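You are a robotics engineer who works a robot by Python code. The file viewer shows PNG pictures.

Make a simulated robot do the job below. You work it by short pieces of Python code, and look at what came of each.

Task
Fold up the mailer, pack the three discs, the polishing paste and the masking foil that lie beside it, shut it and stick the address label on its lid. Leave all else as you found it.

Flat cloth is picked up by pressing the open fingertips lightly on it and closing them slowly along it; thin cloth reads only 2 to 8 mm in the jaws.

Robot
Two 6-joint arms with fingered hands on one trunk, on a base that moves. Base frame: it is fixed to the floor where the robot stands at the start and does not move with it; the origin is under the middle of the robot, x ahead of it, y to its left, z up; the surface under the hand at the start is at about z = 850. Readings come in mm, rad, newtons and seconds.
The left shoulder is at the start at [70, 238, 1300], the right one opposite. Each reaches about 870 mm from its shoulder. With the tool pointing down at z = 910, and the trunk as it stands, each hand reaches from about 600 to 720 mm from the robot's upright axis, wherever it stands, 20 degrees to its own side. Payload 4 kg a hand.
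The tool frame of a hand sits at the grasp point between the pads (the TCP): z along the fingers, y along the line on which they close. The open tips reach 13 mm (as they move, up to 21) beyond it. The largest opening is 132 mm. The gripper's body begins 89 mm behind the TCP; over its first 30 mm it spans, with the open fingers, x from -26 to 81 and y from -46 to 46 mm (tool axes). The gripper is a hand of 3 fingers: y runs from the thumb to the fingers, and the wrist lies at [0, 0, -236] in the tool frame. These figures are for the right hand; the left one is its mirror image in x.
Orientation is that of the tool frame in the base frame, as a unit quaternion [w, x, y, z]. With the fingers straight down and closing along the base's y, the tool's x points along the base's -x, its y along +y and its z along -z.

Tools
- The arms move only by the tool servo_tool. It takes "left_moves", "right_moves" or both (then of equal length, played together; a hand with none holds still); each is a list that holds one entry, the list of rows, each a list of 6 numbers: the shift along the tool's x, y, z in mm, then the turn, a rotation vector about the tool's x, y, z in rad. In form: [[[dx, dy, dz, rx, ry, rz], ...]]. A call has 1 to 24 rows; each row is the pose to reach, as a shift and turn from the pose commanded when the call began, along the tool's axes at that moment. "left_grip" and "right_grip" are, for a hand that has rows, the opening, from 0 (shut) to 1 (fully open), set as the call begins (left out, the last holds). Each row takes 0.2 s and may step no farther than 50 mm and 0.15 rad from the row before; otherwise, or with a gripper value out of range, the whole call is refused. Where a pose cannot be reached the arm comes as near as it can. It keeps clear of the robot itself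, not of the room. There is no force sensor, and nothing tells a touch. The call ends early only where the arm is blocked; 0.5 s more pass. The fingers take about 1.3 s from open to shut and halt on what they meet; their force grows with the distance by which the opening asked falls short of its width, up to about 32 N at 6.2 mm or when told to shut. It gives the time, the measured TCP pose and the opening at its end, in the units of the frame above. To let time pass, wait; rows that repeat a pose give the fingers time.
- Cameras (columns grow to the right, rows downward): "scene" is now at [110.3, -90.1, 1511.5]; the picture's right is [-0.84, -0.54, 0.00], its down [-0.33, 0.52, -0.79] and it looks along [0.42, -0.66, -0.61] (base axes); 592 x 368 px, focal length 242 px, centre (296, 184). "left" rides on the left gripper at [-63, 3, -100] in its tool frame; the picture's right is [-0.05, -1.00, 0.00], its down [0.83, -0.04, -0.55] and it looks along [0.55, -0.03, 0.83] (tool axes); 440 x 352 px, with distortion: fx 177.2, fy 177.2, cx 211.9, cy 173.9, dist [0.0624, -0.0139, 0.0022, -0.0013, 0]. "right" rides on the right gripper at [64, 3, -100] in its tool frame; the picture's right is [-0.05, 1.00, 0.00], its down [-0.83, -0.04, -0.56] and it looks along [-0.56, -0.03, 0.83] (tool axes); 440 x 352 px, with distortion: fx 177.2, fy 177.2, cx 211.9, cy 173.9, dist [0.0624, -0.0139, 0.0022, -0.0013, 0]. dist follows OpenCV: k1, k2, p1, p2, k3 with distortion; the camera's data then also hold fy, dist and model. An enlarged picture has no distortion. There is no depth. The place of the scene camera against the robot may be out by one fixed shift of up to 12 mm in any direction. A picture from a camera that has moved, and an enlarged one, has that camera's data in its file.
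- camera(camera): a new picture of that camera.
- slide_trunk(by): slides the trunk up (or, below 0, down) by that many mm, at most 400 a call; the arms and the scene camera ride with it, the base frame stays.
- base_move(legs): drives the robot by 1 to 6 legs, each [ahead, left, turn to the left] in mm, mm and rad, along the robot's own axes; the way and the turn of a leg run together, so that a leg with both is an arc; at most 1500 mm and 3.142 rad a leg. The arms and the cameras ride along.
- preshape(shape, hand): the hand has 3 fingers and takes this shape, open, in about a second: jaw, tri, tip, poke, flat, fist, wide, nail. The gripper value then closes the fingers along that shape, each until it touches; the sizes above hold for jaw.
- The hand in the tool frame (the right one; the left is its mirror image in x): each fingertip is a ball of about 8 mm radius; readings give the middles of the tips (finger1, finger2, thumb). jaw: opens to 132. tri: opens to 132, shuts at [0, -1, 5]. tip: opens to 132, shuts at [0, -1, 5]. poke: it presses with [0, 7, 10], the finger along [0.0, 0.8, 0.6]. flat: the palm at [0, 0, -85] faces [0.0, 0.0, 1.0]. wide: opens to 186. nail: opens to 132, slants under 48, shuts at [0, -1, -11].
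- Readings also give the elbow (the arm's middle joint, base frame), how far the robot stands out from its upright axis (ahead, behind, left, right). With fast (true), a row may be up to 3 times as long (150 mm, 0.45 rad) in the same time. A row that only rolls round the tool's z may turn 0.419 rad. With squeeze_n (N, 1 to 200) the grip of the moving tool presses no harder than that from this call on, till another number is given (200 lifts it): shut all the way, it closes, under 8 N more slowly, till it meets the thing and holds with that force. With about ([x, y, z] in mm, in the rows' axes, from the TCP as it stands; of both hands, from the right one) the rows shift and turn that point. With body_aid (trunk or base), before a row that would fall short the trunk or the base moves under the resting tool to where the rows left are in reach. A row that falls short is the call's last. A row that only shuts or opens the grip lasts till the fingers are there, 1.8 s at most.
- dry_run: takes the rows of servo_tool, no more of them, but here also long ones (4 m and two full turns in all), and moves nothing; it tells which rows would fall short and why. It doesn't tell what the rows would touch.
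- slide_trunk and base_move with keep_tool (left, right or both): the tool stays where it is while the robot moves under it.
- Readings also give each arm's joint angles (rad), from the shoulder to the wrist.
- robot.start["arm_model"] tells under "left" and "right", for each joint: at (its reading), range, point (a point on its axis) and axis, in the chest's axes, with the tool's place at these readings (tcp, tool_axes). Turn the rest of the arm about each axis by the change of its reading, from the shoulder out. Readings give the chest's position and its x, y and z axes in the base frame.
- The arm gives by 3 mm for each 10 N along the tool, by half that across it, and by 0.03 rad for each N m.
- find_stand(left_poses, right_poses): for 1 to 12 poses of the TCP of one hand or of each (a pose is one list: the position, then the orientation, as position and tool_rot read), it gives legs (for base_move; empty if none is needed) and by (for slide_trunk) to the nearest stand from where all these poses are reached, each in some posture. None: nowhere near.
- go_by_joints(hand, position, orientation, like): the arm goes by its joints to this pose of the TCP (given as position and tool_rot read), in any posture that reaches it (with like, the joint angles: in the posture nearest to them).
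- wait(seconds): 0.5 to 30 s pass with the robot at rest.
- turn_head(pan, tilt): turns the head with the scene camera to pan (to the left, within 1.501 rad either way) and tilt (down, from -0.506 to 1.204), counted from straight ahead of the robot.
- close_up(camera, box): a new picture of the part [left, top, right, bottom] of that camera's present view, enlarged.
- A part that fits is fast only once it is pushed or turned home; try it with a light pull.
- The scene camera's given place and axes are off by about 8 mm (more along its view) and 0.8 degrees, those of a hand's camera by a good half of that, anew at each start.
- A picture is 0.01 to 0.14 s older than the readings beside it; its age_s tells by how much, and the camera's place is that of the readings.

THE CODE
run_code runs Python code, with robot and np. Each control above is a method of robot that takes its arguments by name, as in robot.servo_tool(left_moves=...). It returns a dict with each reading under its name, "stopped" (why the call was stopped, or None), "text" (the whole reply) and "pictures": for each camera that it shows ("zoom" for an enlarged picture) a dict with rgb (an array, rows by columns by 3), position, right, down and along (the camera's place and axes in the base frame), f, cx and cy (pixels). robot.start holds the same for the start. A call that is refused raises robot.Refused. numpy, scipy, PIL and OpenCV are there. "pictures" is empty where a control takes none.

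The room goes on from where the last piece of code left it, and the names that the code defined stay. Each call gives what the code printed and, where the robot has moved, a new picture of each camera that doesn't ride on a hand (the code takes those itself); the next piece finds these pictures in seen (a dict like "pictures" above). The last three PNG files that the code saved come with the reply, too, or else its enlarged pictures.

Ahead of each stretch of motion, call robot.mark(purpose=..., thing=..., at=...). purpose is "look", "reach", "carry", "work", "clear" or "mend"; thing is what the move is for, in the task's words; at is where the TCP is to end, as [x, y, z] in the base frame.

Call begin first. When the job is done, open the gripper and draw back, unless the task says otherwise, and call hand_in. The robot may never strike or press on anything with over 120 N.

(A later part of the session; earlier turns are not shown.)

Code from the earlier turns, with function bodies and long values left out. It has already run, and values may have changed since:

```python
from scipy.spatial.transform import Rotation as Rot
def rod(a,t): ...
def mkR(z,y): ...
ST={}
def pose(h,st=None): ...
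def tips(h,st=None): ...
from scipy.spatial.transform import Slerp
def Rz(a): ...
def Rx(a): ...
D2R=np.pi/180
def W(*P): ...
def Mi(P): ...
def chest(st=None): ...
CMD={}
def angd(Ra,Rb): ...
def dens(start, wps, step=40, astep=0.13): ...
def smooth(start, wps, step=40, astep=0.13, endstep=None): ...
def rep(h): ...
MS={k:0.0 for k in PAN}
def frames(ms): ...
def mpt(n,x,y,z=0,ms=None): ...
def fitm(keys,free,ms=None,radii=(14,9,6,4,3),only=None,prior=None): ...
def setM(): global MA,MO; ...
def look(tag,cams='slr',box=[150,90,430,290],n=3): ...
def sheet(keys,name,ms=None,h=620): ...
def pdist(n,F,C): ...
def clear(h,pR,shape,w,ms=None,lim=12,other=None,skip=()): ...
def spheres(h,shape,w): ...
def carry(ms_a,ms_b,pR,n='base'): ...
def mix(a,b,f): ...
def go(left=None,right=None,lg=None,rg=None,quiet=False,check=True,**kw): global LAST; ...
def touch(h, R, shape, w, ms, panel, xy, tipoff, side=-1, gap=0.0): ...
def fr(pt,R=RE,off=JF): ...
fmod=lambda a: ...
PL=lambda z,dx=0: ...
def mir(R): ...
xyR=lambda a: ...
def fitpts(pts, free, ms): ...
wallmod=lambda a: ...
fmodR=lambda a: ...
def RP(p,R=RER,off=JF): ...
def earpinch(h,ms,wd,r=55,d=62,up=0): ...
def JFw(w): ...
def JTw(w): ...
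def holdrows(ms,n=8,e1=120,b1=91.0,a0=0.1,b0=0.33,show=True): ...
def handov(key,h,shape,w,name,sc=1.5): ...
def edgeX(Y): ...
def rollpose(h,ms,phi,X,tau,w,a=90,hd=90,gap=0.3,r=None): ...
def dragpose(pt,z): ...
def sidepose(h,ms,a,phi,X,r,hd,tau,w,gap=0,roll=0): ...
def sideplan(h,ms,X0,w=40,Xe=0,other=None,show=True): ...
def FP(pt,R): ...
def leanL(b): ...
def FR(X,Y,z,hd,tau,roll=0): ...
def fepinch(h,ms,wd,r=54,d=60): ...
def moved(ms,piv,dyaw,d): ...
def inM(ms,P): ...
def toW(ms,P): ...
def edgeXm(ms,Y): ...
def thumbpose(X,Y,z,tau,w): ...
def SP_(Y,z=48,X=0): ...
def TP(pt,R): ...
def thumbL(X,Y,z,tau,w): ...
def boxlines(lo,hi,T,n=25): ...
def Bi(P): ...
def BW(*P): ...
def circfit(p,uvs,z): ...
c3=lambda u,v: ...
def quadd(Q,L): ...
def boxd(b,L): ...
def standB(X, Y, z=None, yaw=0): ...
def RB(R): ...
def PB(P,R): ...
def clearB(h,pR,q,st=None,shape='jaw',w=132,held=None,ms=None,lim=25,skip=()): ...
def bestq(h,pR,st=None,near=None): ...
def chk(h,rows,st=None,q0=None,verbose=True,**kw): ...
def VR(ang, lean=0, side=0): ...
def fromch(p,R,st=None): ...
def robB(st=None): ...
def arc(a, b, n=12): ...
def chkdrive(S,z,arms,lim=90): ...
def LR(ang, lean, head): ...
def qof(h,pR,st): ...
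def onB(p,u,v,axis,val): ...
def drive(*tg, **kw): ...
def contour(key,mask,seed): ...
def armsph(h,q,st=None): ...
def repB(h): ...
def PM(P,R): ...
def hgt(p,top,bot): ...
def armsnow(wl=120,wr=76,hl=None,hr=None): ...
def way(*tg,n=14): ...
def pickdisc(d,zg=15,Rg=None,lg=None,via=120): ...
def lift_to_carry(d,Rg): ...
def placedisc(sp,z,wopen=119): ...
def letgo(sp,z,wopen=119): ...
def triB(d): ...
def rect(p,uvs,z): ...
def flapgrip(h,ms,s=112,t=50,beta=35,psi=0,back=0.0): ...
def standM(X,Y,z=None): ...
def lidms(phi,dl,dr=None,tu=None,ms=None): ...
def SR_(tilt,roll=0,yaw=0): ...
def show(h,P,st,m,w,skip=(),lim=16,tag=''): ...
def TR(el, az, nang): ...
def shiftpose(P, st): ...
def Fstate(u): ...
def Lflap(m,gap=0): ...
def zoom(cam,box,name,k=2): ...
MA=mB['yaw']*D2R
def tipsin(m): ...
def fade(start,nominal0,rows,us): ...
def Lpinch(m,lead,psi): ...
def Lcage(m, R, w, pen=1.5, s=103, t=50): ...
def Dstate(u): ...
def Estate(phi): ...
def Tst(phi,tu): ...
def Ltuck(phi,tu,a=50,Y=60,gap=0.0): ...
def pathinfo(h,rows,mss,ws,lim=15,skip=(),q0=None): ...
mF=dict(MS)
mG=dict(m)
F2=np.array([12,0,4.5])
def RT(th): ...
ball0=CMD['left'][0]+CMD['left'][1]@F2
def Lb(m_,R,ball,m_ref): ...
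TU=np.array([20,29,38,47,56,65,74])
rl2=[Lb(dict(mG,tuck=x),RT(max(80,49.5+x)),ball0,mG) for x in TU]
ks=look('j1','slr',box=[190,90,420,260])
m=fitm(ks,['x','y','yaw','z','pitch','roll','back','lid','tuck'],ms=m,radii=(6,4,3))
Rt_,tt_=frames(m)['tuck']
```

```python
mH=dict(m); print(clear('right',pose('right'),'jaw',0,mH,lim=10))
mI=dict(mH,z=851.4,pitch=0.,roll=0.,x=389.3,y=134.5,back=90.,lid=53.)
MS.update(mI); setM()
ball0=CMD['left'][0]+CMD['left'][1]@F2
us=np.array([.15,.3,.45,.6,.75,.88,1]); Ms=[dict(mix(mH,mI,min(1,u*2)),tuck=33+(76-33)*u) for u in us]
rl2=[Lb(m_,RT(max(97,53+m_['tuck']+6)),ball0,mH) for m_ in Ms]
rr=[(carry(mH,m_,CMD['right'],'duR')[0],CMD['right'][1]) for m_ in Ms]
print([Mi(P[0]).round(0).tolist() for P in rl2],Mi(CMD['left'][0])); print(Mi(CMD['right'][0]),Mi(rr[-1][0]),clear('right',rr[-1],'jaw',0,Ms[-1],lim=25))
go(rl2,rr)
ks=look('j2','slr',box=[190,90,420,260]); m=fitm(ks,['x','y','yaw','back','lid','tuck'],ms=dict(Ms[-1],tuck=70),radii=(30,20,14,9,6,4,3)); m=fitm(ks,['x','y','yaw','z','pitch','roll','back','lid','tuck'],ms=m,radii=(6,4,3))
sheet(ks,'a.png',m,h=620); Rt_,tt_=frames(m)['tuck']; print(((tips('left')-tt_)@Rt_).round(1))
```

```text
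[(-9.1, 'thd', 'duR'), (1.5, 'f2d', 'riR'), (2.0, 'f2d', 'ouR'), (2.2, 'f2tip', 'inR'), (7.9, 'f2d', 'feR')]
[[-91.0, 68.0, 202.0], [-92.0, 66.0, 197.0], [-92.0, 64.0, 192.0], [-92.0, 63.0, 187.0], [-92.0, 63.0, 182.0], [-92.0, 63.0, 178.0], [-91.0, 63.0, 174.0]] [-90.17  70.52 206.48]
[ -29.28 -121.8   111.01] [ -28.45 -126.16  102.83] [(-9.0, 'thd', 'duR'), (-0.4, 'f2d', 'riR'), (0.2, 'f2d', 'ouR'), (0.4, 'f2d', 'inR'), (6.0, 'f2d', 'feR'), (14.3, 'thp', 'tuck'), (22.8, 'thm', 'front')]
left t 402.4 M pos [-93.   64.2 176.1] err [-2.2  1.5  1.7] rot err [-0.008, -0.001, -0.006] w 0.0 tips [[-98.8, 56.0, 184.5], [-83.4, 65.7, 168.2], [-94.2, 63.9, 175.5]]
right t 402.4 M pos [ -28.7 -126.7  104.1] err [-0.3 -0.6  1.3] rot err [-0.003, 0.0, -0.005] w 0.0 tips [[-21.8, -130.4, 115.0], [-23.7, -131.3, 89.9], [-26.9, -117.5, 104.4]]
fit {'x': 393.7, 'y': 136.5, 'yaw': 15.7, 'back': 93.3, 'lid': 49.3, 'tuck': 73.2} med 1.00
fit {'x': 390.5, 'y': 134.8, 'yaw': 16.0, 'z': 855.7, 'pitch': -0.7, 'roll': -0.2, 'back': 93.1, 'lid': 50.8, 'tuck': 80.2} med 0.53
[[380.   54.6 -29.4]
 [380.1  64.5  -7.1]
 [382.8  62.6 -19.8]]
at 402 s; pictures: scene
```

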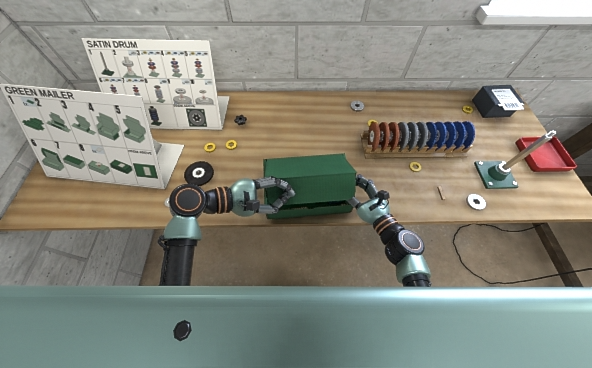

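View /workdir/runs/start0/a.png

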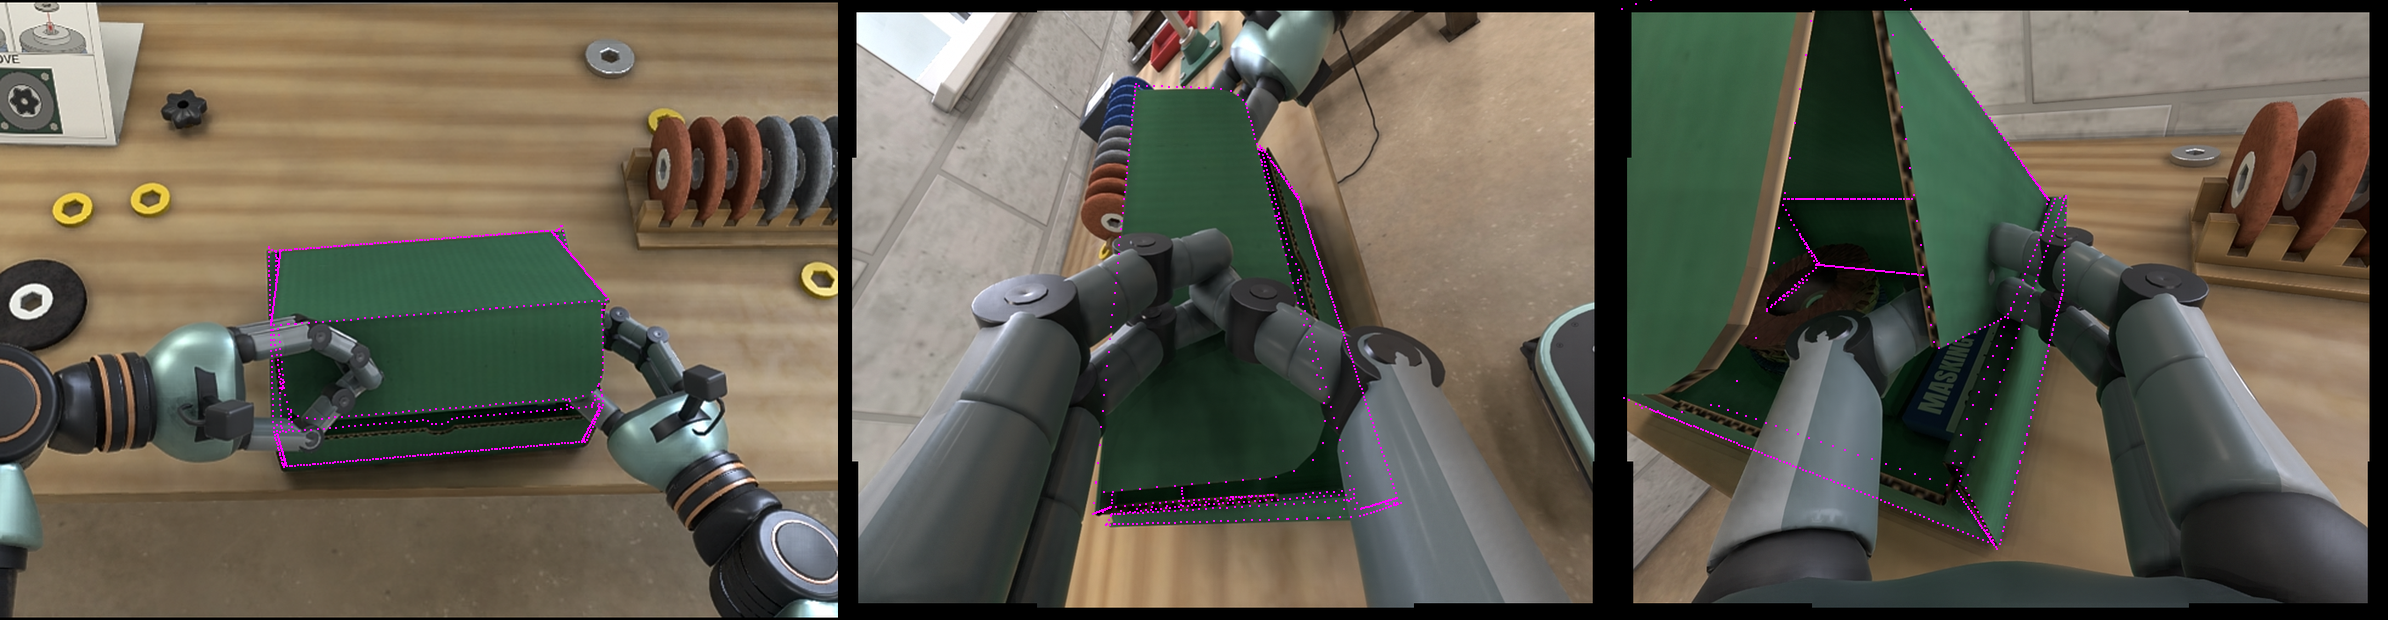

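```python
mJ=fitm(ks,['x','y','yaw','back','lid','tuck'],ms=dict(m,z=852.0,pitch=0.,roll=0.),radii=(6,4,3)); MS.update(mJ); setM()
WR=100
def Rrim(X=-4,dz=0,dy=0,tilt=48):
    R=Rx(tilt*D2R)@VR(0); f1=np.array([12,WR/2+8.5,5]); th=np.array([0,-WR/2-8.5,4]); v=R@(f1-th); v/=np.linalg.norm(v)
    ax=np.cross(v,[1,0,0]); R=rod(ax/np.linalg.norm(ax),np.arcsin(np.linalg.norm(ax)))@R
    return PM(np.array([X,-133.0+dy,90.3+dz])-R@((f1+th)/2),R)
a0=CMD['right']; hov=Rrim(dz=22,dy=-16); Rm=Slerp([0,1],Rot.from_matrix([a0[1],hov[1]])); print(angd(a0[1],hov[1]),(Rz(-MA)@a0[1]).round(2))
ra=dens(a0,[(a0[0]+Rz(MA)@[-22,-1,4],a0[1],22),(a0[0]+Rz(MA)@[-58,-5,4],a0[1],20),(a0[0]+Rz(MA)@[-68,-30,4],Rm(0.06).as_matrix(),30)])
rb=smooth(ra[-1],[(W(-78,-186,112),Rm(0.35).as_matrix()),(W(-35,-185,112),Rm(0.75).as_matrix()),hov],step=26)
Q=pathinfo('right',dens(a0,ra,8),mJ,[22],lim=9); print(len(rb)); Q=pathinfo('right',rb,mJ,[22,36,50,64,78,90,100],lim=20,q0=Q[-1])
pathinfo('right',[Rrim()],mJ,[100],lim=15,q0=Q[-1]); print(clear('right',Rrim(),'jaw',100,lidms(73,90,90,100,ms=mJ),lim=15))
```

```text
fit {'x': 390.0, 'y': 135.7, 'yaw': 16.4, 'back': 91.4, 'lid': 51.4, 'tuck': 77.6} med 0.96
1.3296241772001427 [[ 0.17  0.33  0.93]
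 [-0.04 -0.94  0.34]
 [ 0.98 -0.09 -0.15]]
right rows 14 err 0.0 min margin 0.24 at 0 [-0.41  0.1   0.    1.72  1.86 -0.43 -0.19] max step 0.04 end [-0.57  0.29  0.    1.83  2.11 -0.45 -0.31]
   0 [ -35. -127.  104.] [(3.2, 'f2tip', 'ouR'), (3.3, 'f2tip', 'riR'), (5.6, 'thd', 'duR')]
   1 [ -41. -128.  105.] [(4.0, 'f2tip', 'ouR'), (4.1, 'f2tip', 'riR'), (5.3, 'thd', 'duR')]
   2 [ -46. -128.  106.] [(4.9, 'f2tip', 'ouR'), (4.9, 'f2tip', 'riR'), (5.2, 'thd', 'duR')]
   3 [ -52. -128.  107.] [(5.0, 'thd', 'duR'), (5.8, 'f2tip', 'ouR'), (5.8, 'f2tip', 'riR')]
   4 [ -58. -129.  107.] [(4.5, 'thd', 'duR'), (6.3, 'f2tip', 'ouR'), (6.3, 'f2tip', 'riR')]
   5 [ -64. -129.  107.] [(4.1, 'thtip', 'duR'), (6.7, 'f2tip', 'ouR'), (6.8, 'f2tip', 'riR')]
   6 [ -70. -130.  107.] [(4.6, 'thtip', 'duR'), (7.2, 'f2tip', 'ouR'), (7.3, 'f2tip', 'riR')]
   7 [ -76. -131.  107.] [(6.8, 'thtip', 'duR'), (7.7, 'f2tip', 'ouR'), (7.8, 'f2tip', 'riR')]
   8 [ -82. -131.  107.] [(8.3, 'f2tip', 'ouR'), (8.3, 'f2tip', 'riR')]
   9 [ -88. -132.  107.] [(8.8, 'f2tip', 'ouR'), (8.9, 'f2tip', 'riR')]
   10 [ -90. -138.  107.] []
   11 [ -93. -145.  107.] []
   12 [ -95. -151.  107.] []
   13 [ -98. -157.  107.] []
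10
right rows 10 err 0.0 min margin 0.26 at 9 [ 0.39  0.29  0.    1.23  1.1  -1.75  0.02] max step 0.17 end [ 0.39  0.29  0.    1.23  1.1  -1.75  0.02]
   0 [ -92. -170.  109.] []
   1 [ -86. -180.  111.] []
   2 [ -79. -186.  112.] []
   3 [ -69. -188.  112.] []
   4 [ -59. -188.  112.] []
   5 [ -49. -188.  112.] []
   6 [ -38. -186.  112.] []
   7 [ -28. -181.  112.] []
   8 [ -17. -171.  111.] []
   9 [  -5. -156.  111.] [(16.4, 'thtip', 'duR'), (17.4, 'f1tip', 'lid')]
right rows 1 err 0.0 min margin 0.30 at 0 [ 0.38  0.25  0.    1.18  1.06 -1.71 -0.02] max step 0.05 end [ 0.38  0.25  0.    1.18  1.06 -1.71 -0.02]
   0 [  -5. -140.   89.] [(-1.4, 'thtip', 'riR'), (-0.8, 'thtip', 'ouR'), (0.6, 'f1tip', 'duR')]
[(-1.4, 'thtip', 'riR'), (-0.8, 'thtip', 'ouR'), (-0.3, 'thtip', 'duR'), (0.8, 'thtip', 'inR'), (1.0, 'f1tip', 'lid'), (3.6, 'thtip', 'feR'), (6.4, 'f1tip', 'reR')]
at 402 s; pictures: none, as the robot has not moved
```

```python
hov=Rrim(X=-10,dz=16,dy=-10)
rb=smooth(ra[-1],[(W(-78,-186,112),Rm(0.35).as_matrix()),(W(-38,-183,112),Rm(0.75).as_matrix()),hov],step=26)
robot.mark(purpose='reach',thing="mailer's right wall",at=Rrim(X=-10)[0].tolist())
go(right=[CMD['right']],rg=22/132,check=False,quiet=True)
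go(right=ra,quiet=True); go(right=rb,rg=WR/132); rep('left')
ks=look('j3','slr',box=[190,90,420,260]); m=fitm(ks,['x','y','yaw','back','lid','tuck'],ms=mJ,radii=(30,20,14,9,6,4,3)); m2=fitm(ks,['x','y','yaw','z','pitch','roll','back','lid','tuck','front'],ms=m,radii=(6,4,3)); m3=fitm(ks[2:],['x','y','yaw'],ms=m,radii=(6,4,3))
sheet(ks,'a.png',m,h=620); Rt_,tt_=frames(m)['tuck']; print(((tips('left')-tt_)@Rt_).round(1))
```

```text
right t 408.6 M pos [ -10.  -147.6  106. ] err [0.6 2.7 1.1] rot err [-0.003, 0.001, 0.004] w 99.5 tips [[48.9, -139.3, 106.5], [46.5, -156.0, 89.4], [-68.9, -139.4, 107.2]]
left t 408.6 M pos [-94.5  62.7 176.4] err [-2.7  0.9  2. ] rot err [0.001, -0.002, -0.003] w 0.0 tips [[-100.2, 54.4, 184.7], [-84.9, 64.4, 168.5], [-95.6, 62.4, 175.8]]
fit {'x': 394.1, 'y': 137.7, 'yaw': 14.5, 'back': 90.3, 'lid': 56.4, 'tuck': 59.7} med 0.62
fit {'x': 393.3, 'y': 137.1, 'yaw': 14.7, 'z': 854.6, 'pitch': -0.1, 'roll': 0.1, 'back': 91.2, 'lid': 55.9, 'tuck': 61.4, 'front': 88.2} med 0.52
fit {'x': 393.7, 'y': 137.7, 'yaw': 14.7} med 0.45
[[384.4  50.2 -29.1]
 [378.2  60.6  -7.9]
 [384.5  58.4 -19.2]]
at 409 s; pictures: scene
```

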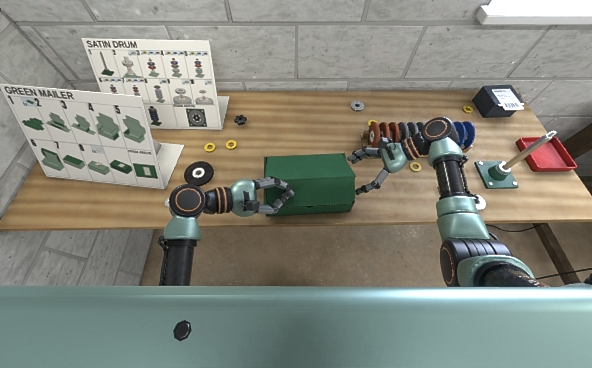

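View /workdir/runs/start0/a.png

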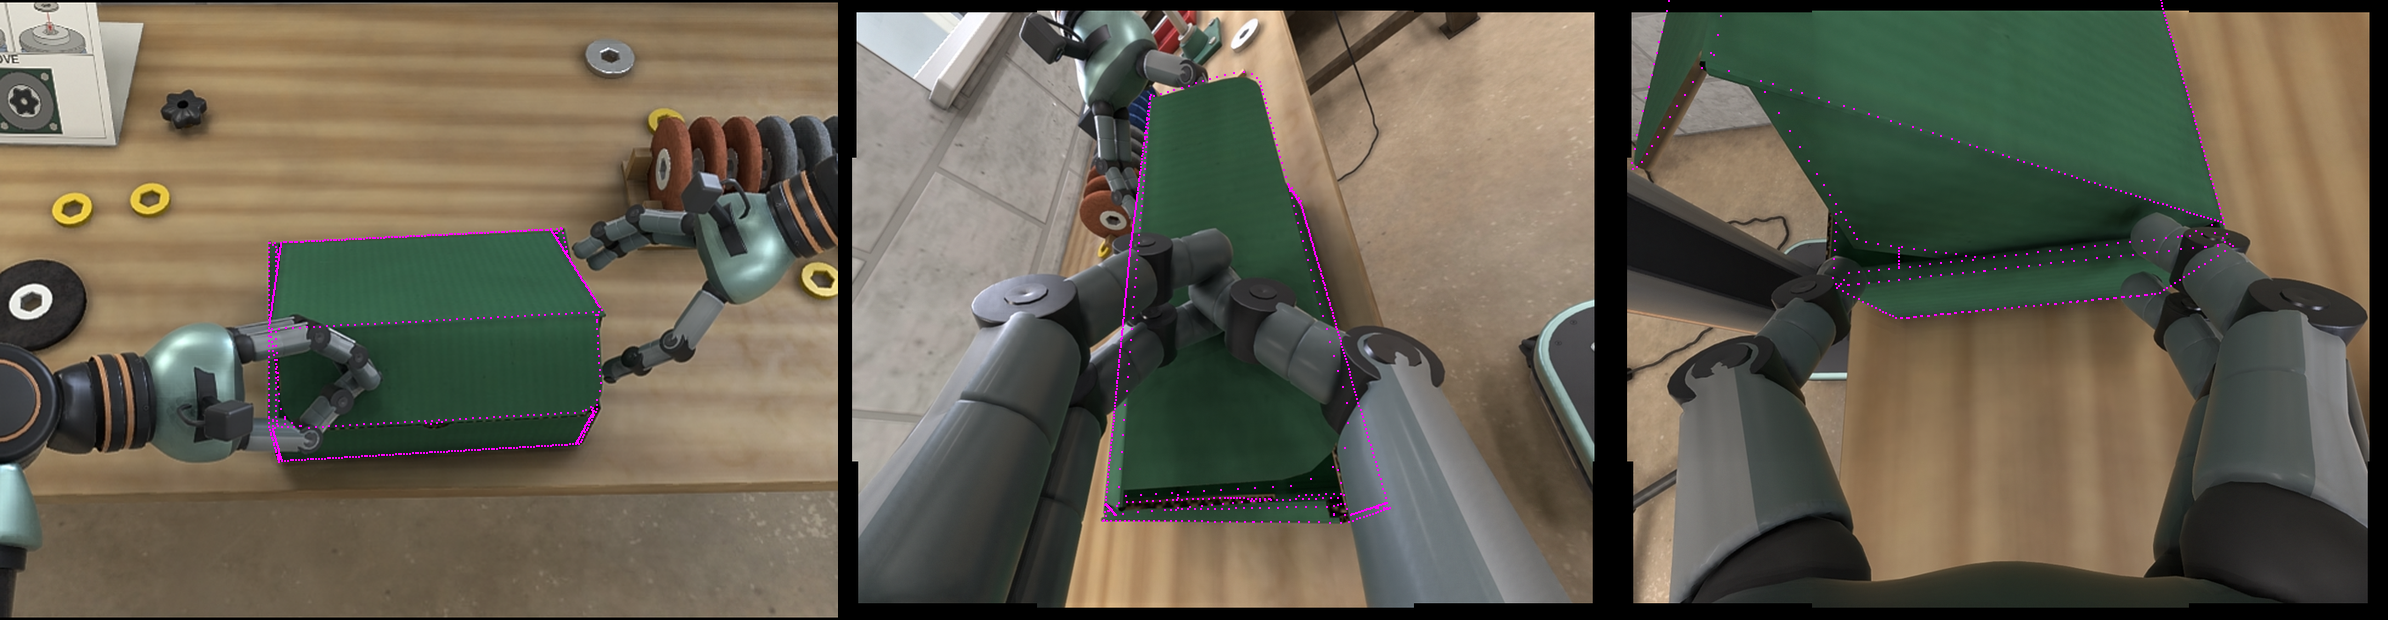

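```python
MS.update(m); MS.update(x=393.8,y=137.6,yaw=14.6); setM()
rows=[Rrim(X=-10,dz=8,dy=-4),Rrim(X=-10,dz=2,dy=-2.5),Rrim(X=-10,dz=-2,dy=-2.5),Rrim(X=-10,dz=-4,dy=-2.5)]
robot.mark(purpose='work',thing='mailer',at=rows[-1][0].tolist())
go(right=rows)
ks=look('j4','slr',box=[190,90,420,260]); m=fitm(ks,['x','y','yaw','z','pitch','roll','back','lid','tuck'],ms=m2,radii=(9,6,4,3))
sheet(ks,'a.png',m,h=620); print(inM(m,tips('right')).round(1))
```

```text
right t 409.7 M pos [  -9.6 -142.3   89.6] err [1.1 0.6 4.7] rot err [0.005, -0.005, -0.004] w 98.7 tips [[48.8, -134.6, 91.8], [47.0, -150.9, 73.3], [-69.0, -134.8, 91.1]]
fit {'x': 393.6, 'y': 136.9, 'yaw': 15.0, 'z': 855.1, 'pitch': -0.2, 'roll': 0.1, 'back': 90.7, 'lid': 57.1, 'tuck': 62.6} med 0.90
[[  48.2 -134.4   91.8]
 [  46.3 -150.7   73.3]
 [ -69.6 -133.7   91.1]]
at 410 s; pictures: scene
```

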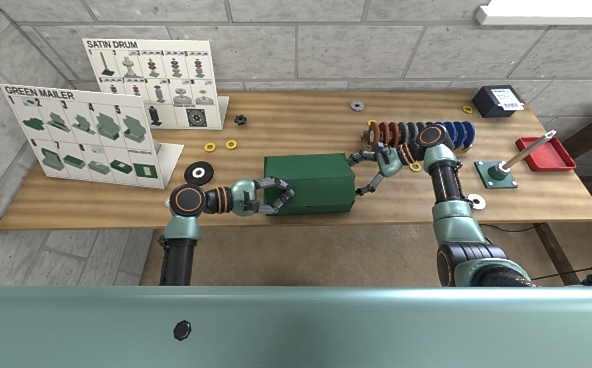

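View /workdir/runs/start0/a.png

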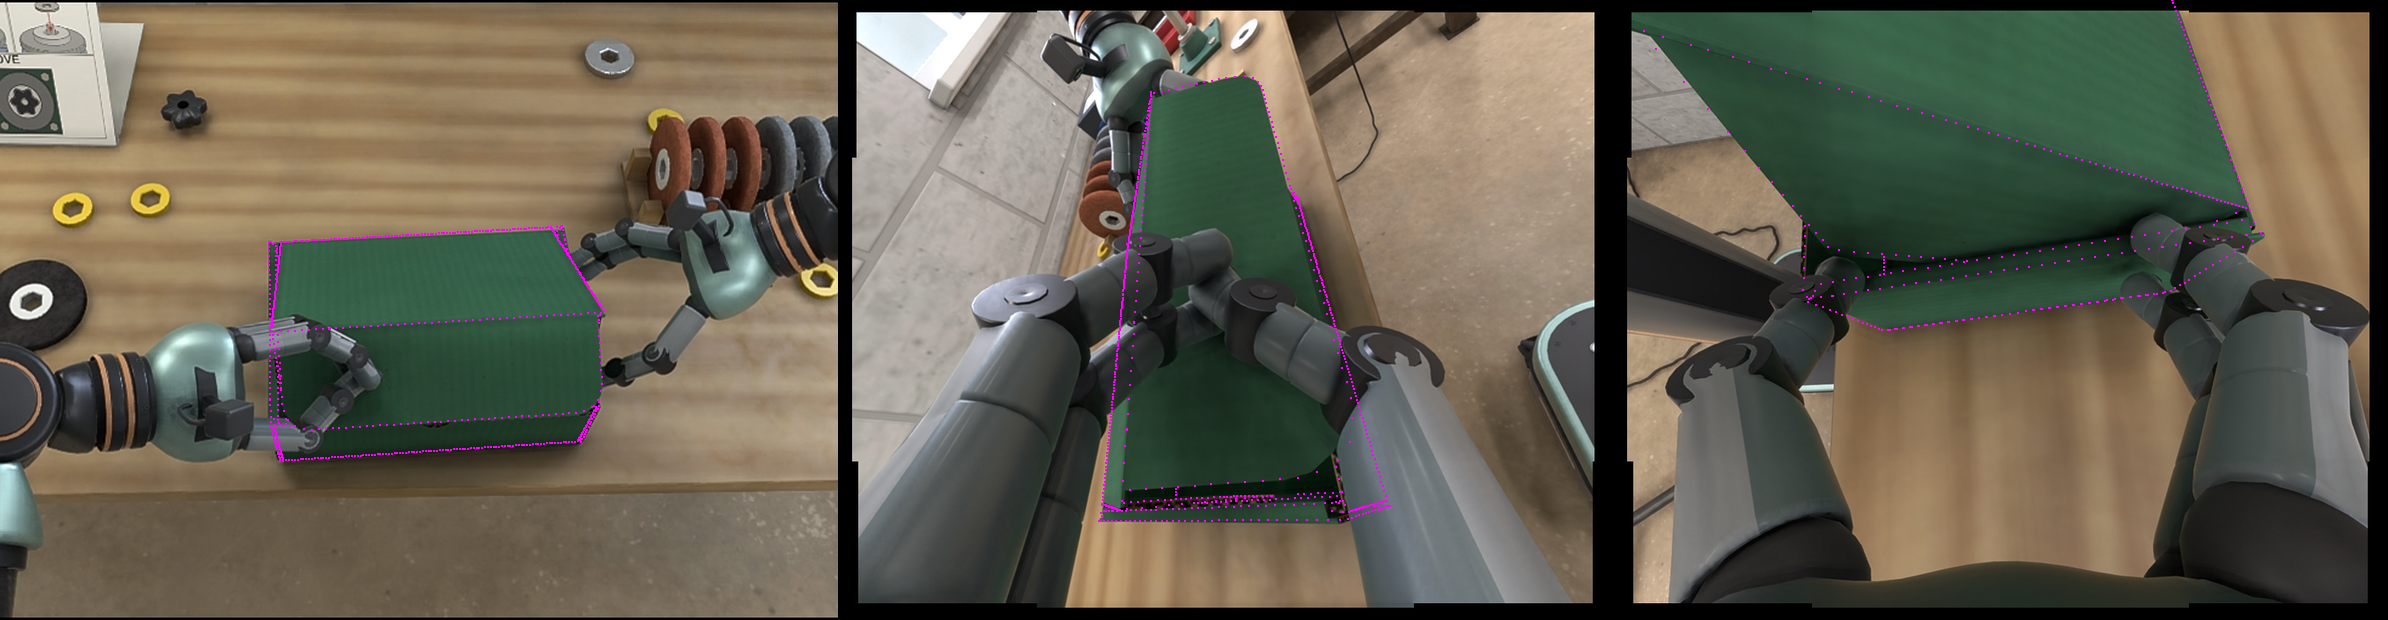

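```python
mK=dict(m,z=854.6,pitch=0.,roll=0.,tuck=61.); MS.update(mK); setM()
ball0=CMD['left'][0]+CMD['left'][1]@F2
Ms=[dict(mK,tuck=x) for x in np.linspace(61,105,7)[1:]]
rl2=[Lb(m_,RT(min(172,57.8+m_['tuck']+14)),ball0,mK) for m_ in Ms]
pathinfo('left',rl2,Ms,[0],skip=('tuck',))
robot.mark(purpose='work',thing="mailer's tuck",at=rl2[-1][0].tolist())
go(rl2); rep('right')
ks=look('j5','slr',box=[190,90,420,260]); m=fitm(ks,['x','y','yaw','back','lid','tuck'],ms=dict(mK,tuck=98),radii=(30,20,14,9,6,4,3))
sheet(ks,'a.png',m,h=620); Rt_,tt_=frames(m)['tuck']; print(((tips('left')-tt_)@Rt_).round(1)); print('tip',inM(m,mpt('tuck',417,0,ms=m)),'front top',inM(m,mpt('front',-168.5,50,ms=m)))
```

```text
left rows 6 err 0.0 min margin 0.04 at 5 [-0.29 -0.1   0.    1.97  1.02 -1.23 -1.24] max step 0.14 end [-0.29 -0.1   0.    1.97  1.02 -1.23 -1.24]
   0 [-96.  59. 170.] [(9.7, 'f2d', 'lid')]
   1 [-95.  59. 165.] [(9.5, 'f2d', 'lid')]
   2 [-93.  59. 161.] [(9.2, 'f2d', 'lid')]
   3 [-91.  60. 157.] [(8.9, 'f2d', 'lid')]
   4 [-88.  60. 153.] [(8.5, 'f2d', 'lid')]
   5 [-85.  60. 151.] [(6.1, 'f2d', 'lid')]
left t 411.4 M pos [-89.3  61.9 149.4] err [-4.4  2.2 -1.2] rot err [-0.0, -0.001, -0.001] w 0.0 tips [[-99.3, 53.7, 151.0], [-77.7, 64.8, 147.9], [-89.9, 61.9, 148.2]]
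right t 411.4 M pos [ -10.5 -141.    89.4] err [0.8 1.1 4.5] rot err [0.004, -0.004, -0.003] w 99.5 tips [[49.9, -133.9, 91.8], [46.0, -150.1, 73.1], [-68.5, -133.5, 90.6]]
fit {'x': 399.0, 'y': 138.7, 'yaw': 13.8, 'back': 91.2, 'lid': 57.5, 'tuck': 93.6} med 0.74
[[385.   51.2 -28.5]
 [377.9  62.7  -8.2]
 [383.1  59.6 -19.1]]
tip [-95.6   -0.   109.37] front top [-92.49  50.    83.06]
at 411 s; pictures: scene
```

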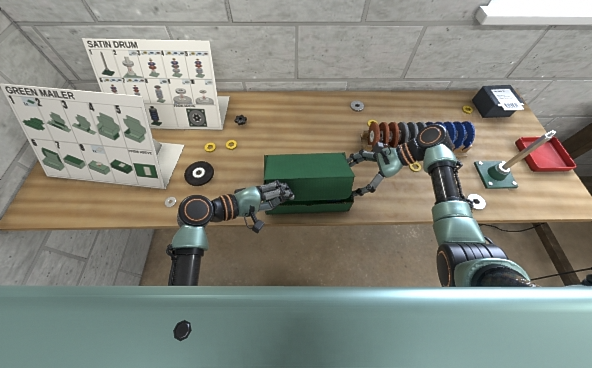

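View /workdir/runs/start0/a.png

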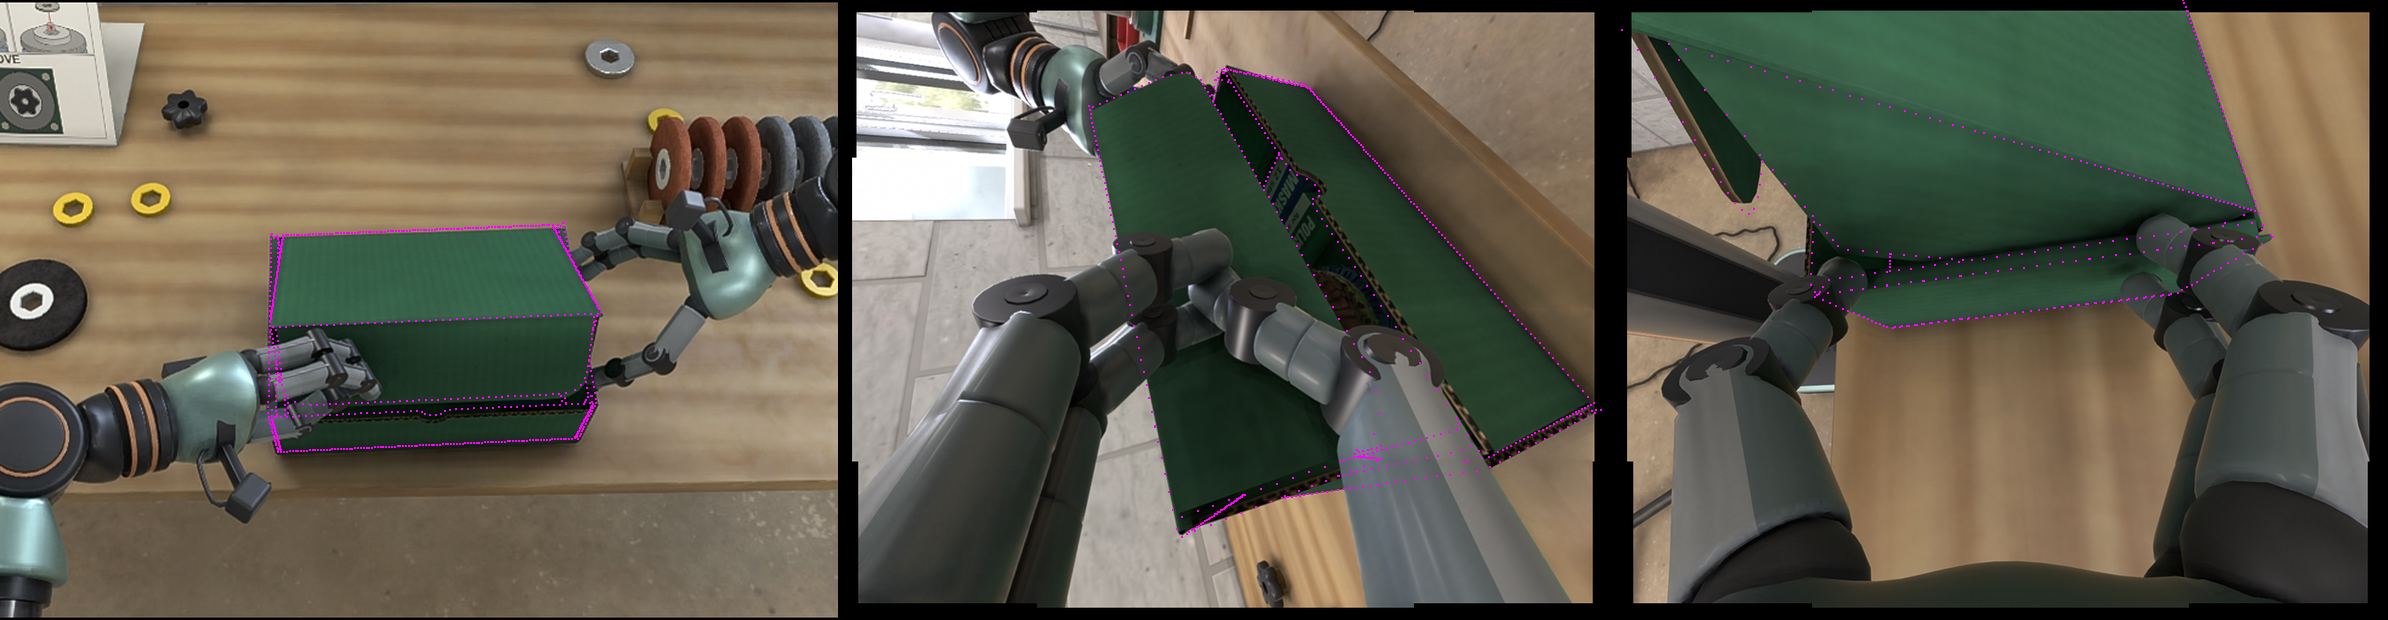

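```python
mL=dict(m); MS.update(mL); setM()
ball0=CMD['left'][0]+CMD['left'][1]@F2
Ms=[dict(mL,tuck=t_,lid=l_) for t_,l_ in ((100,57.5),(106,58),(109,60),(109.5,62.3))]
Rl_=[TR(22,az,na) for az,na in ((20,170),(18,173),(16,176),(15,178))]
rl2=[Lb(m_,R,ball0,mL) for m_,R in zip(Ms,Rl_)]
pathinfo('left',rl2,Ms,[0],skip=('tuck',)); print([inM(m_,mpt('tuck',417,0,ms=m_)).round(0).tolist() for m_ in Ms])
go(rl2); rep('right')
ks=look('j6','slr',box=[190,90,420,260]); m=fitm(ks,['x','y','yaw','back','lid','tuck'],ms=dict(Ms[-1],tuck=105),radii=(20,14,9,6,4,3))
sheet(ks,'a.png',m,h=620); Rt_,tt_=frames(m)['tuck']; print(((tips('left')-tt_)@Rt_).round(1)); print('tip',inM(m,mpt('tuck',417,0,ms=m)),'front top',inM(m,mpt('front',-168.5,50,ms=m)))
```

```text
left rows 4 err 0.0 min margin 0.07 at 0 [-0.25 -0.07  0.    1.93  1.06 -1.27 -1.28] max step 0.07 end [-0.19 -0.03  0.    1.83  1.12 -1.31 -1.46]
   0 [-89.  58. 149.] [(7.9, 'f2d', 'lid')]
   1 [-87.  59. 145.] [(5.2, 'f2d', 'lid')]
   2 [-87.  59. 139.] [(3.2, 'f2d', 'lid')]
   3 [-89.  60. 132.] [(2.2, 'f2d', 'lid')]
[[-88.0, 0.0, 106.0], [-81.0, 0.0, 102.0], [-78.0, 0.0, 96.0], [-78.0, 0.0, 89.0]]
left t 412.6 M pos [-90.5  60.5 134.3] err [-1.7  0.7  2.4] rot err [0.0, -0.003, -0.002] w 0.0 tips [[-101.9, 54.0, 134.4], [-77.8, 60.3, 134.3], [-91.0, 60.7, 133.1]]
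right t 412.6 M pos [ -12.4 -142.1   89.4] err [1.6 0.6 4.5] rot err [0.005, -0.008, -0.005] w 100.1 tips [[46.2, -134.3, 90.7], [44.3, -150.1, 73.3], [-70.6, -135.7, 90.3]]
fit {'x': 398.6, 'y': 137.5, 'yaw': 13.5, 'back': 91.4, 'lid': 58.8, 'tuck': 106.3} med 0.53
[[387.4  54.4 -27.9]
 [381.9  60.9  -4.6]
 [386.2  61.1 -17.1]]
tip [-81.31   0.    99.1 ] front top [-92.49  50.    83.06]
at 413 s; pictures: scene
```

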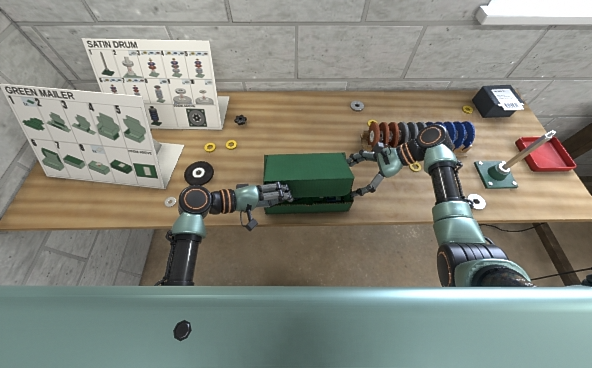

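View /workdir/runs/start0/a.png

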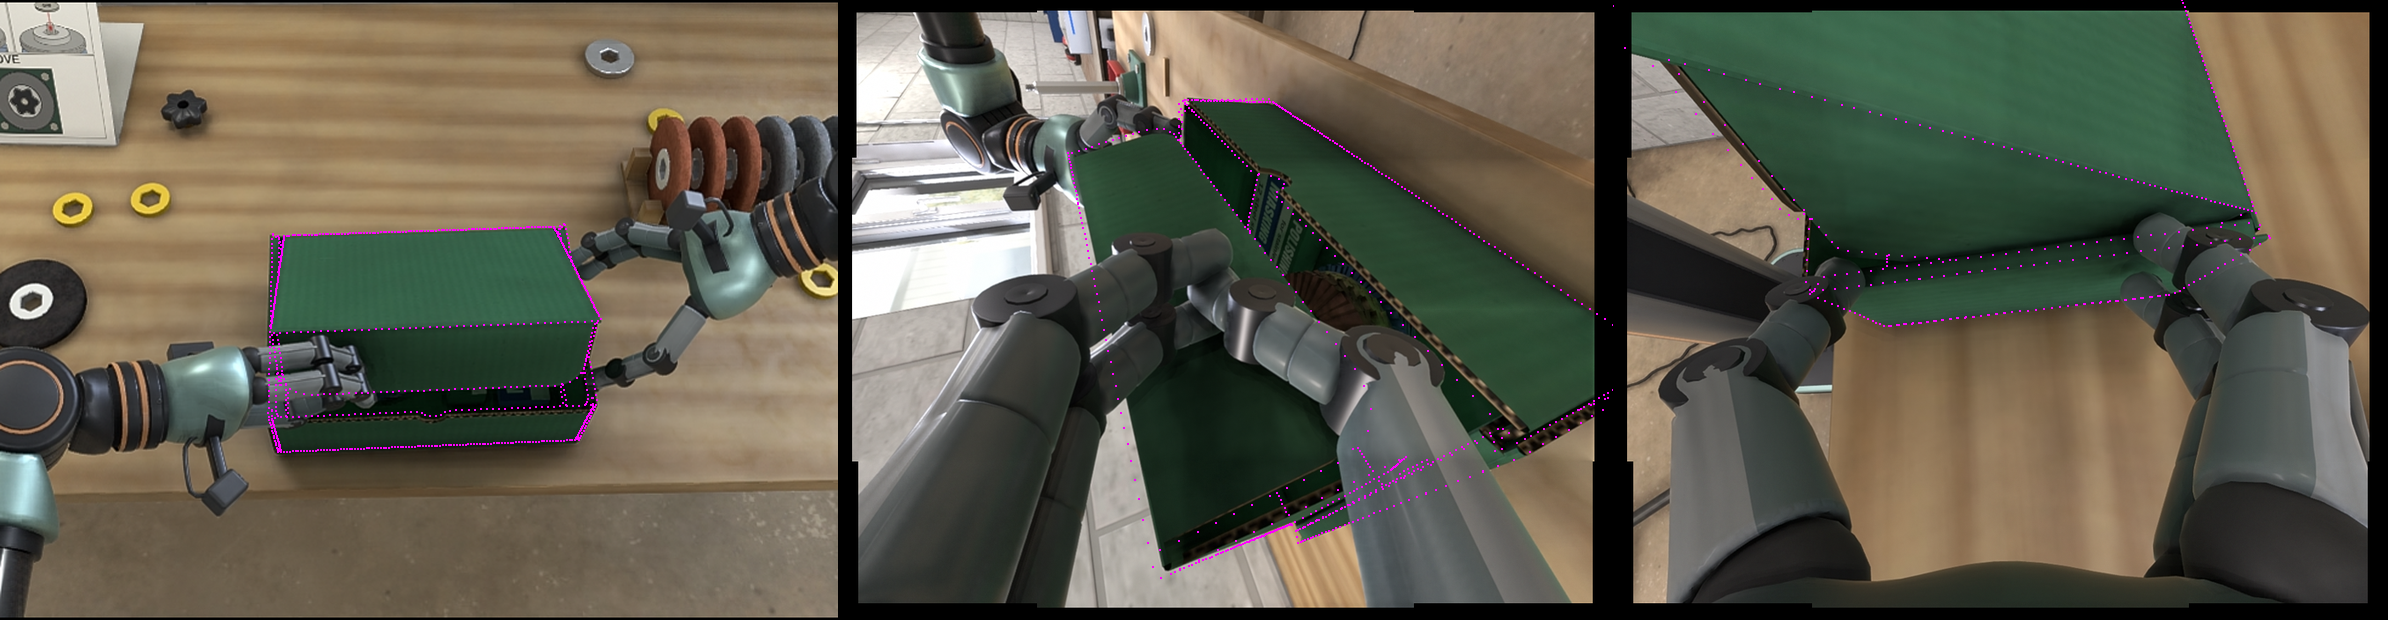

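```python
mM=dict(m); MS.update(mM); setM()
ball0=CMD['left'][0]+CMD['left'][1]@F2
Ms=[dict(mM,tuck=106.3,lid=l_) for l_ in (60.8,62.8,64.8,66.5)]
Rl_=[TR(22,15+i*0.7,178) for i in range(4)]
rl2=[Lb(m_,R,ball0,mM) for m_,R in zip(Ms,Rl_)]
pathinfo('left',rl2,Ms,[0],skip=('tuck','lid'))
go(rl2); rep('right')
ks=look('j7','slr',box=[190,90,420,260]); m=fitm(ks,['x','y','yaw','back','lid','tuck'],ms=dict(Ms[-1],lid=64),radii=(20,14,9,6,4,3))
sheet(ks,'a.png',m,h=620); Rt_,tt_=frames(m)['tuck']; print(((tips('left')-tt_)@Rt_).round(1)); print('tip',inM(m,mpt('tuck',417,0,ms=m)),'front top',inM(m,mpt('front',-168.5,50,ms=m)))
```

```text
left rows 4 err 0.0 min margin 0.10 at 3 [-0.23 -0.04  0.    1.79  1.13 -1.25 -1.53] max step 0.03 end [-0.23 -0.04  0.    1.79  1.13 -1.25 -1.53]
   0 [-90.  60. 126.] [(12.4, 'thm', 'front')]
   1 [-92.  60. 120.] [(8.2, 'thm', 'front'), (13.4, 'thm', 'riL'), (13.5, 'thm', 'inL')]
   2 [-93.  60. 115.] [(5.2, 'thm', 'front'), (11.6, 'thm', 'feL'), (11.7, 'thp', 'ouL')]
   3 [-94.  60. 109.] [(3.1, 'thm', 'front'), (10.3, 'thp', 'feL'), (10.7, 'thp', 'ouL')]
left t 413.7 M pos [-95.1  61.2 109.8] err [-1.6  1.2  0.3] rot err [-0.003, 0.002, -0.006] w 0.0 tips [[-106.2, 54.4, 109.8], [-82.4, 61.4, 109.9], [-95.6, 61.3, 108.6]]
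right t 413.7 M pos [ -11.  -141.7   89.3] err [1.5 0.2 4.4] rot err [0.005, -0.006, -0.001] w 99.6 tips [[47.5, -133.2, 90.5], [45.7, -149.0, 73.1], [-71.0, -135.6, 90.7]]
fit {'x': 398.9, 'y': 138.8, 'yaw': 13.5, 'back': 91.4, 'lid': 58.8, 'tuck': 106.1} med 0.54
[[412.8  53.2 -27. ]
 [407.1  60.2  -3.9]
 [411.5  60.2 -16.4]]
tip [-81.52  -0.    99.34] front top [-92.49  50.    83.06]
at 414 s; pictures: scene
```

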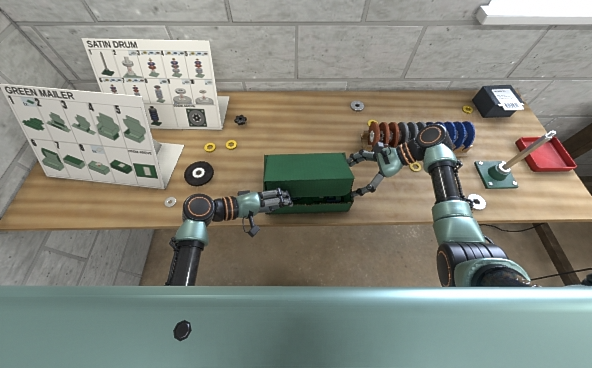

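View /workdir/runs/start0/a.png

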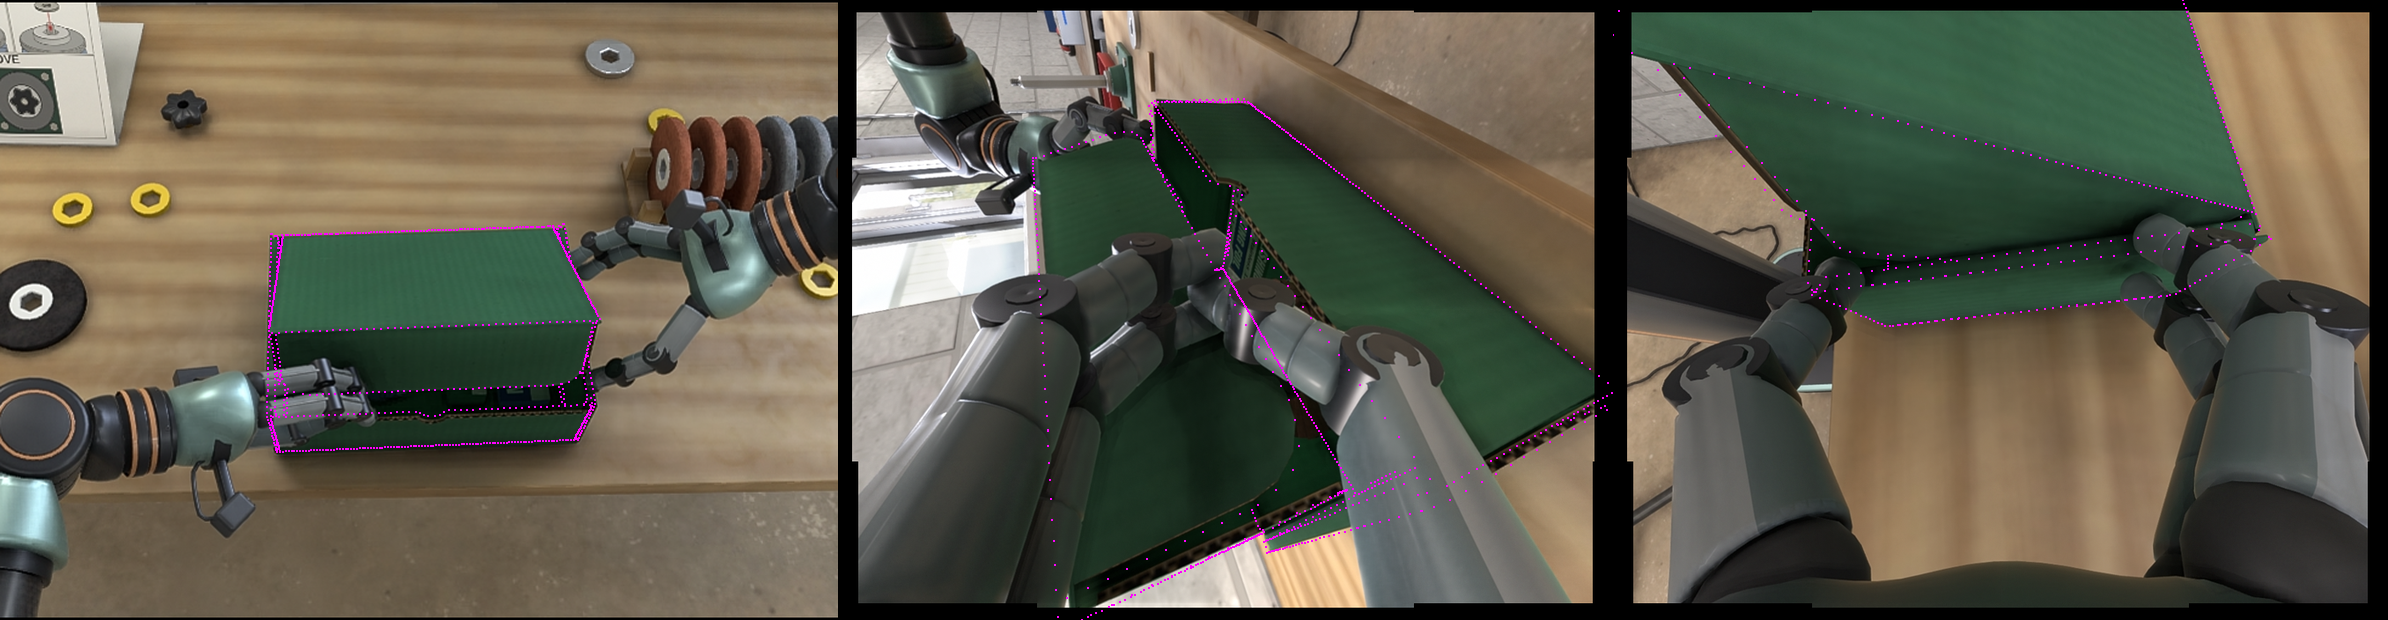

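```python
mN=dict(m); MS.update(mN); setM(); print(Mi(chest()[0]))
from scipy.optimize import brentq
WC=52; TH=np.array([0,-WC/2-8.5,4.])
def RC(rho,kap=27):
    y=np.array([np.cos(rho*D2R),0,np.sin(rho*D2R)]); b=np.array([-y[2],0,y[0]]); return Rz(MA)@mkR(-(np.cos(kap*D2R)*np.array([0,1,0])+np.sin(kap*D2R)*b),y)
def corner(m_,a=42,Y=66,tgap=-3.0,fgap=0.0,rho=None):
    F=frames(m_); ball=mpt('tuck',344+a,Y,-0.5-9.4-tgap,ms=m_); nm,C,r_=spheres('left','jaw',WC); fi=np.array([n[0]=='f' for n in nm])
    def pose_(rho): R=RC(rho); return ball-R@TH,R
    def f(rho): P=pose_(rho); Cw=P[0]+C[fi]@P[1].T; return (np.minimum(pdist('lid',F,Cw),pdist('tuck',F,Cw))-r_[fi]).min()-fgap
    if rho is None:
        x=120.
        while f(x-3)>0: x-=3
        rho=brentq(f,x-3,x)
    return pose_(rho),rho
for phi,tu,fg in ((60,53,8),(60,70,8),(60,88,6),(60,105,1),(64,105,-2),(68,105,-2),(72,103,-2),(75,100,-2)):
    m_=lidms(phi,90,90,tu,ms=mN); P,rho=corner(m_,fgap=fg); Rl,tl_=frames(m_)['lid']
    print(phi,tu,'rho %.0f'%rho,'fingers on lid',((P[0]+np.array([[12,WC/2+8.5,5],[-12,WC/2+8.5,5]])@P[1].T-tl_)@Rl).round(0).tolist(),'tip',inM(m_,mpt('tuck',417,0,ms=m_)).round(0)[[0,2]]); show('left',P,ST,m_,WC,lim=12)
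```

```text
[-508.54   56.66  550.8 ]
60 53 rho 22 fingers on lid [[323.0, 71.0, -18.0], [340.0, 60.0, -31.0]] tip [-131.  142.]
 l [-74.  70. 175.] 0.15 [-0.08  0.01  0.    1.89  1.1  -1.47 -0.1 ] [(-3.2, 'thtip', 'tuck'), (8.0, 'f2tip', 'lid')]
60 70 rho 31 fingers on lid [[322.0, 71.0, -18.0], [340.0, 60.0, -28.0]] tip [-120.  124.]
 l [-72.  70. 168.] 0.15 [-0.13  0.01  0.    1.89  1.12 -1.37 -0.29] [(-3.2, 'thtip', 'tuck'), (8.0, 'f2tip', 'lid')]
60 88 rho 35 fingers on lid [[313.0, 71.0, -16.0], [332.0, 60.0, -25.0]] tip [-103.  109.]
 l [-65.  70. 160.] 0.15 [-0.13  0.01  0.    1.85  1.13 -1.33 -0.38] [(-3.2, 'thtip', 'tuck'), (6.0, 'f2tip', 'lid')]
60 105 rho 29 fingers on lid [[294.0, 71.0, -11.0], [313.0, 60.0, -22.0]] tip [-83. 100.]
 l [-52.  70. 150.] 0.15 [-0.06  0.01  0.    1.77  1.12 -1.37 -0.3 ] [(-3.2, 'thtip', 'tuck'), (1.0, 'f2tip', 'lid')]
64 105 rho 29 fingers on lid [[291.0, 71.0, -8.0], [309.0, 60.0, -20.0]] tip [-84.  88.]
 l [-55.  70. 138.] 0.15 [-0.07  0.01  0.    1.75  1.13 -1.35 -0.34] [(-3.1, 'thtip', 'tuck'), (-2.0, 'f2tip', 'lid')]
68 105 rho 33 fingers on lid [[291.0, 71.0, -8.0], [309.0, 60.0, -20.0]] tip [-84.  76.]
 l [-59.  70. 128.] 0.15 [-0.1   0.01  0.    1.73  1.15 -1.3  -0.45] [(-3.1, 'thtip', 'tuck'), (-2.0, 'f2tip', 'lid')]
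72 103 rho 37 fingers on lid [[293.0, 71.0, -8.0], [310.0, 60.0, -20.0]] tip [-85.  65.]
 l [-63.  70. 118.] 0.15 [-0.13  0.01  0.    1.72  1.18 -1.25 -0.56] [(-3.2, 'thtip', 'tuck'), (-2.0, 'f2tip', 'lid'), (4.0, 'thtip', 'front')]
75 100 rho 40 fingers on lid [[295.0, 71.0, -8.0], [313.0, 60.0, -20.0]] tip [-88.  56.]
 l [-67.  70. 111.] 0.14 [-0.16  0.    0.    1.7   1.2  -1.22 -0.65] [(-5.2, 'thtip', 'front'), (-3.2, 'thtip', 'tuck'), (-2.0, 'f2tip', 'lid')]
at 414 s; pictures: none, as the robot has not moved
```

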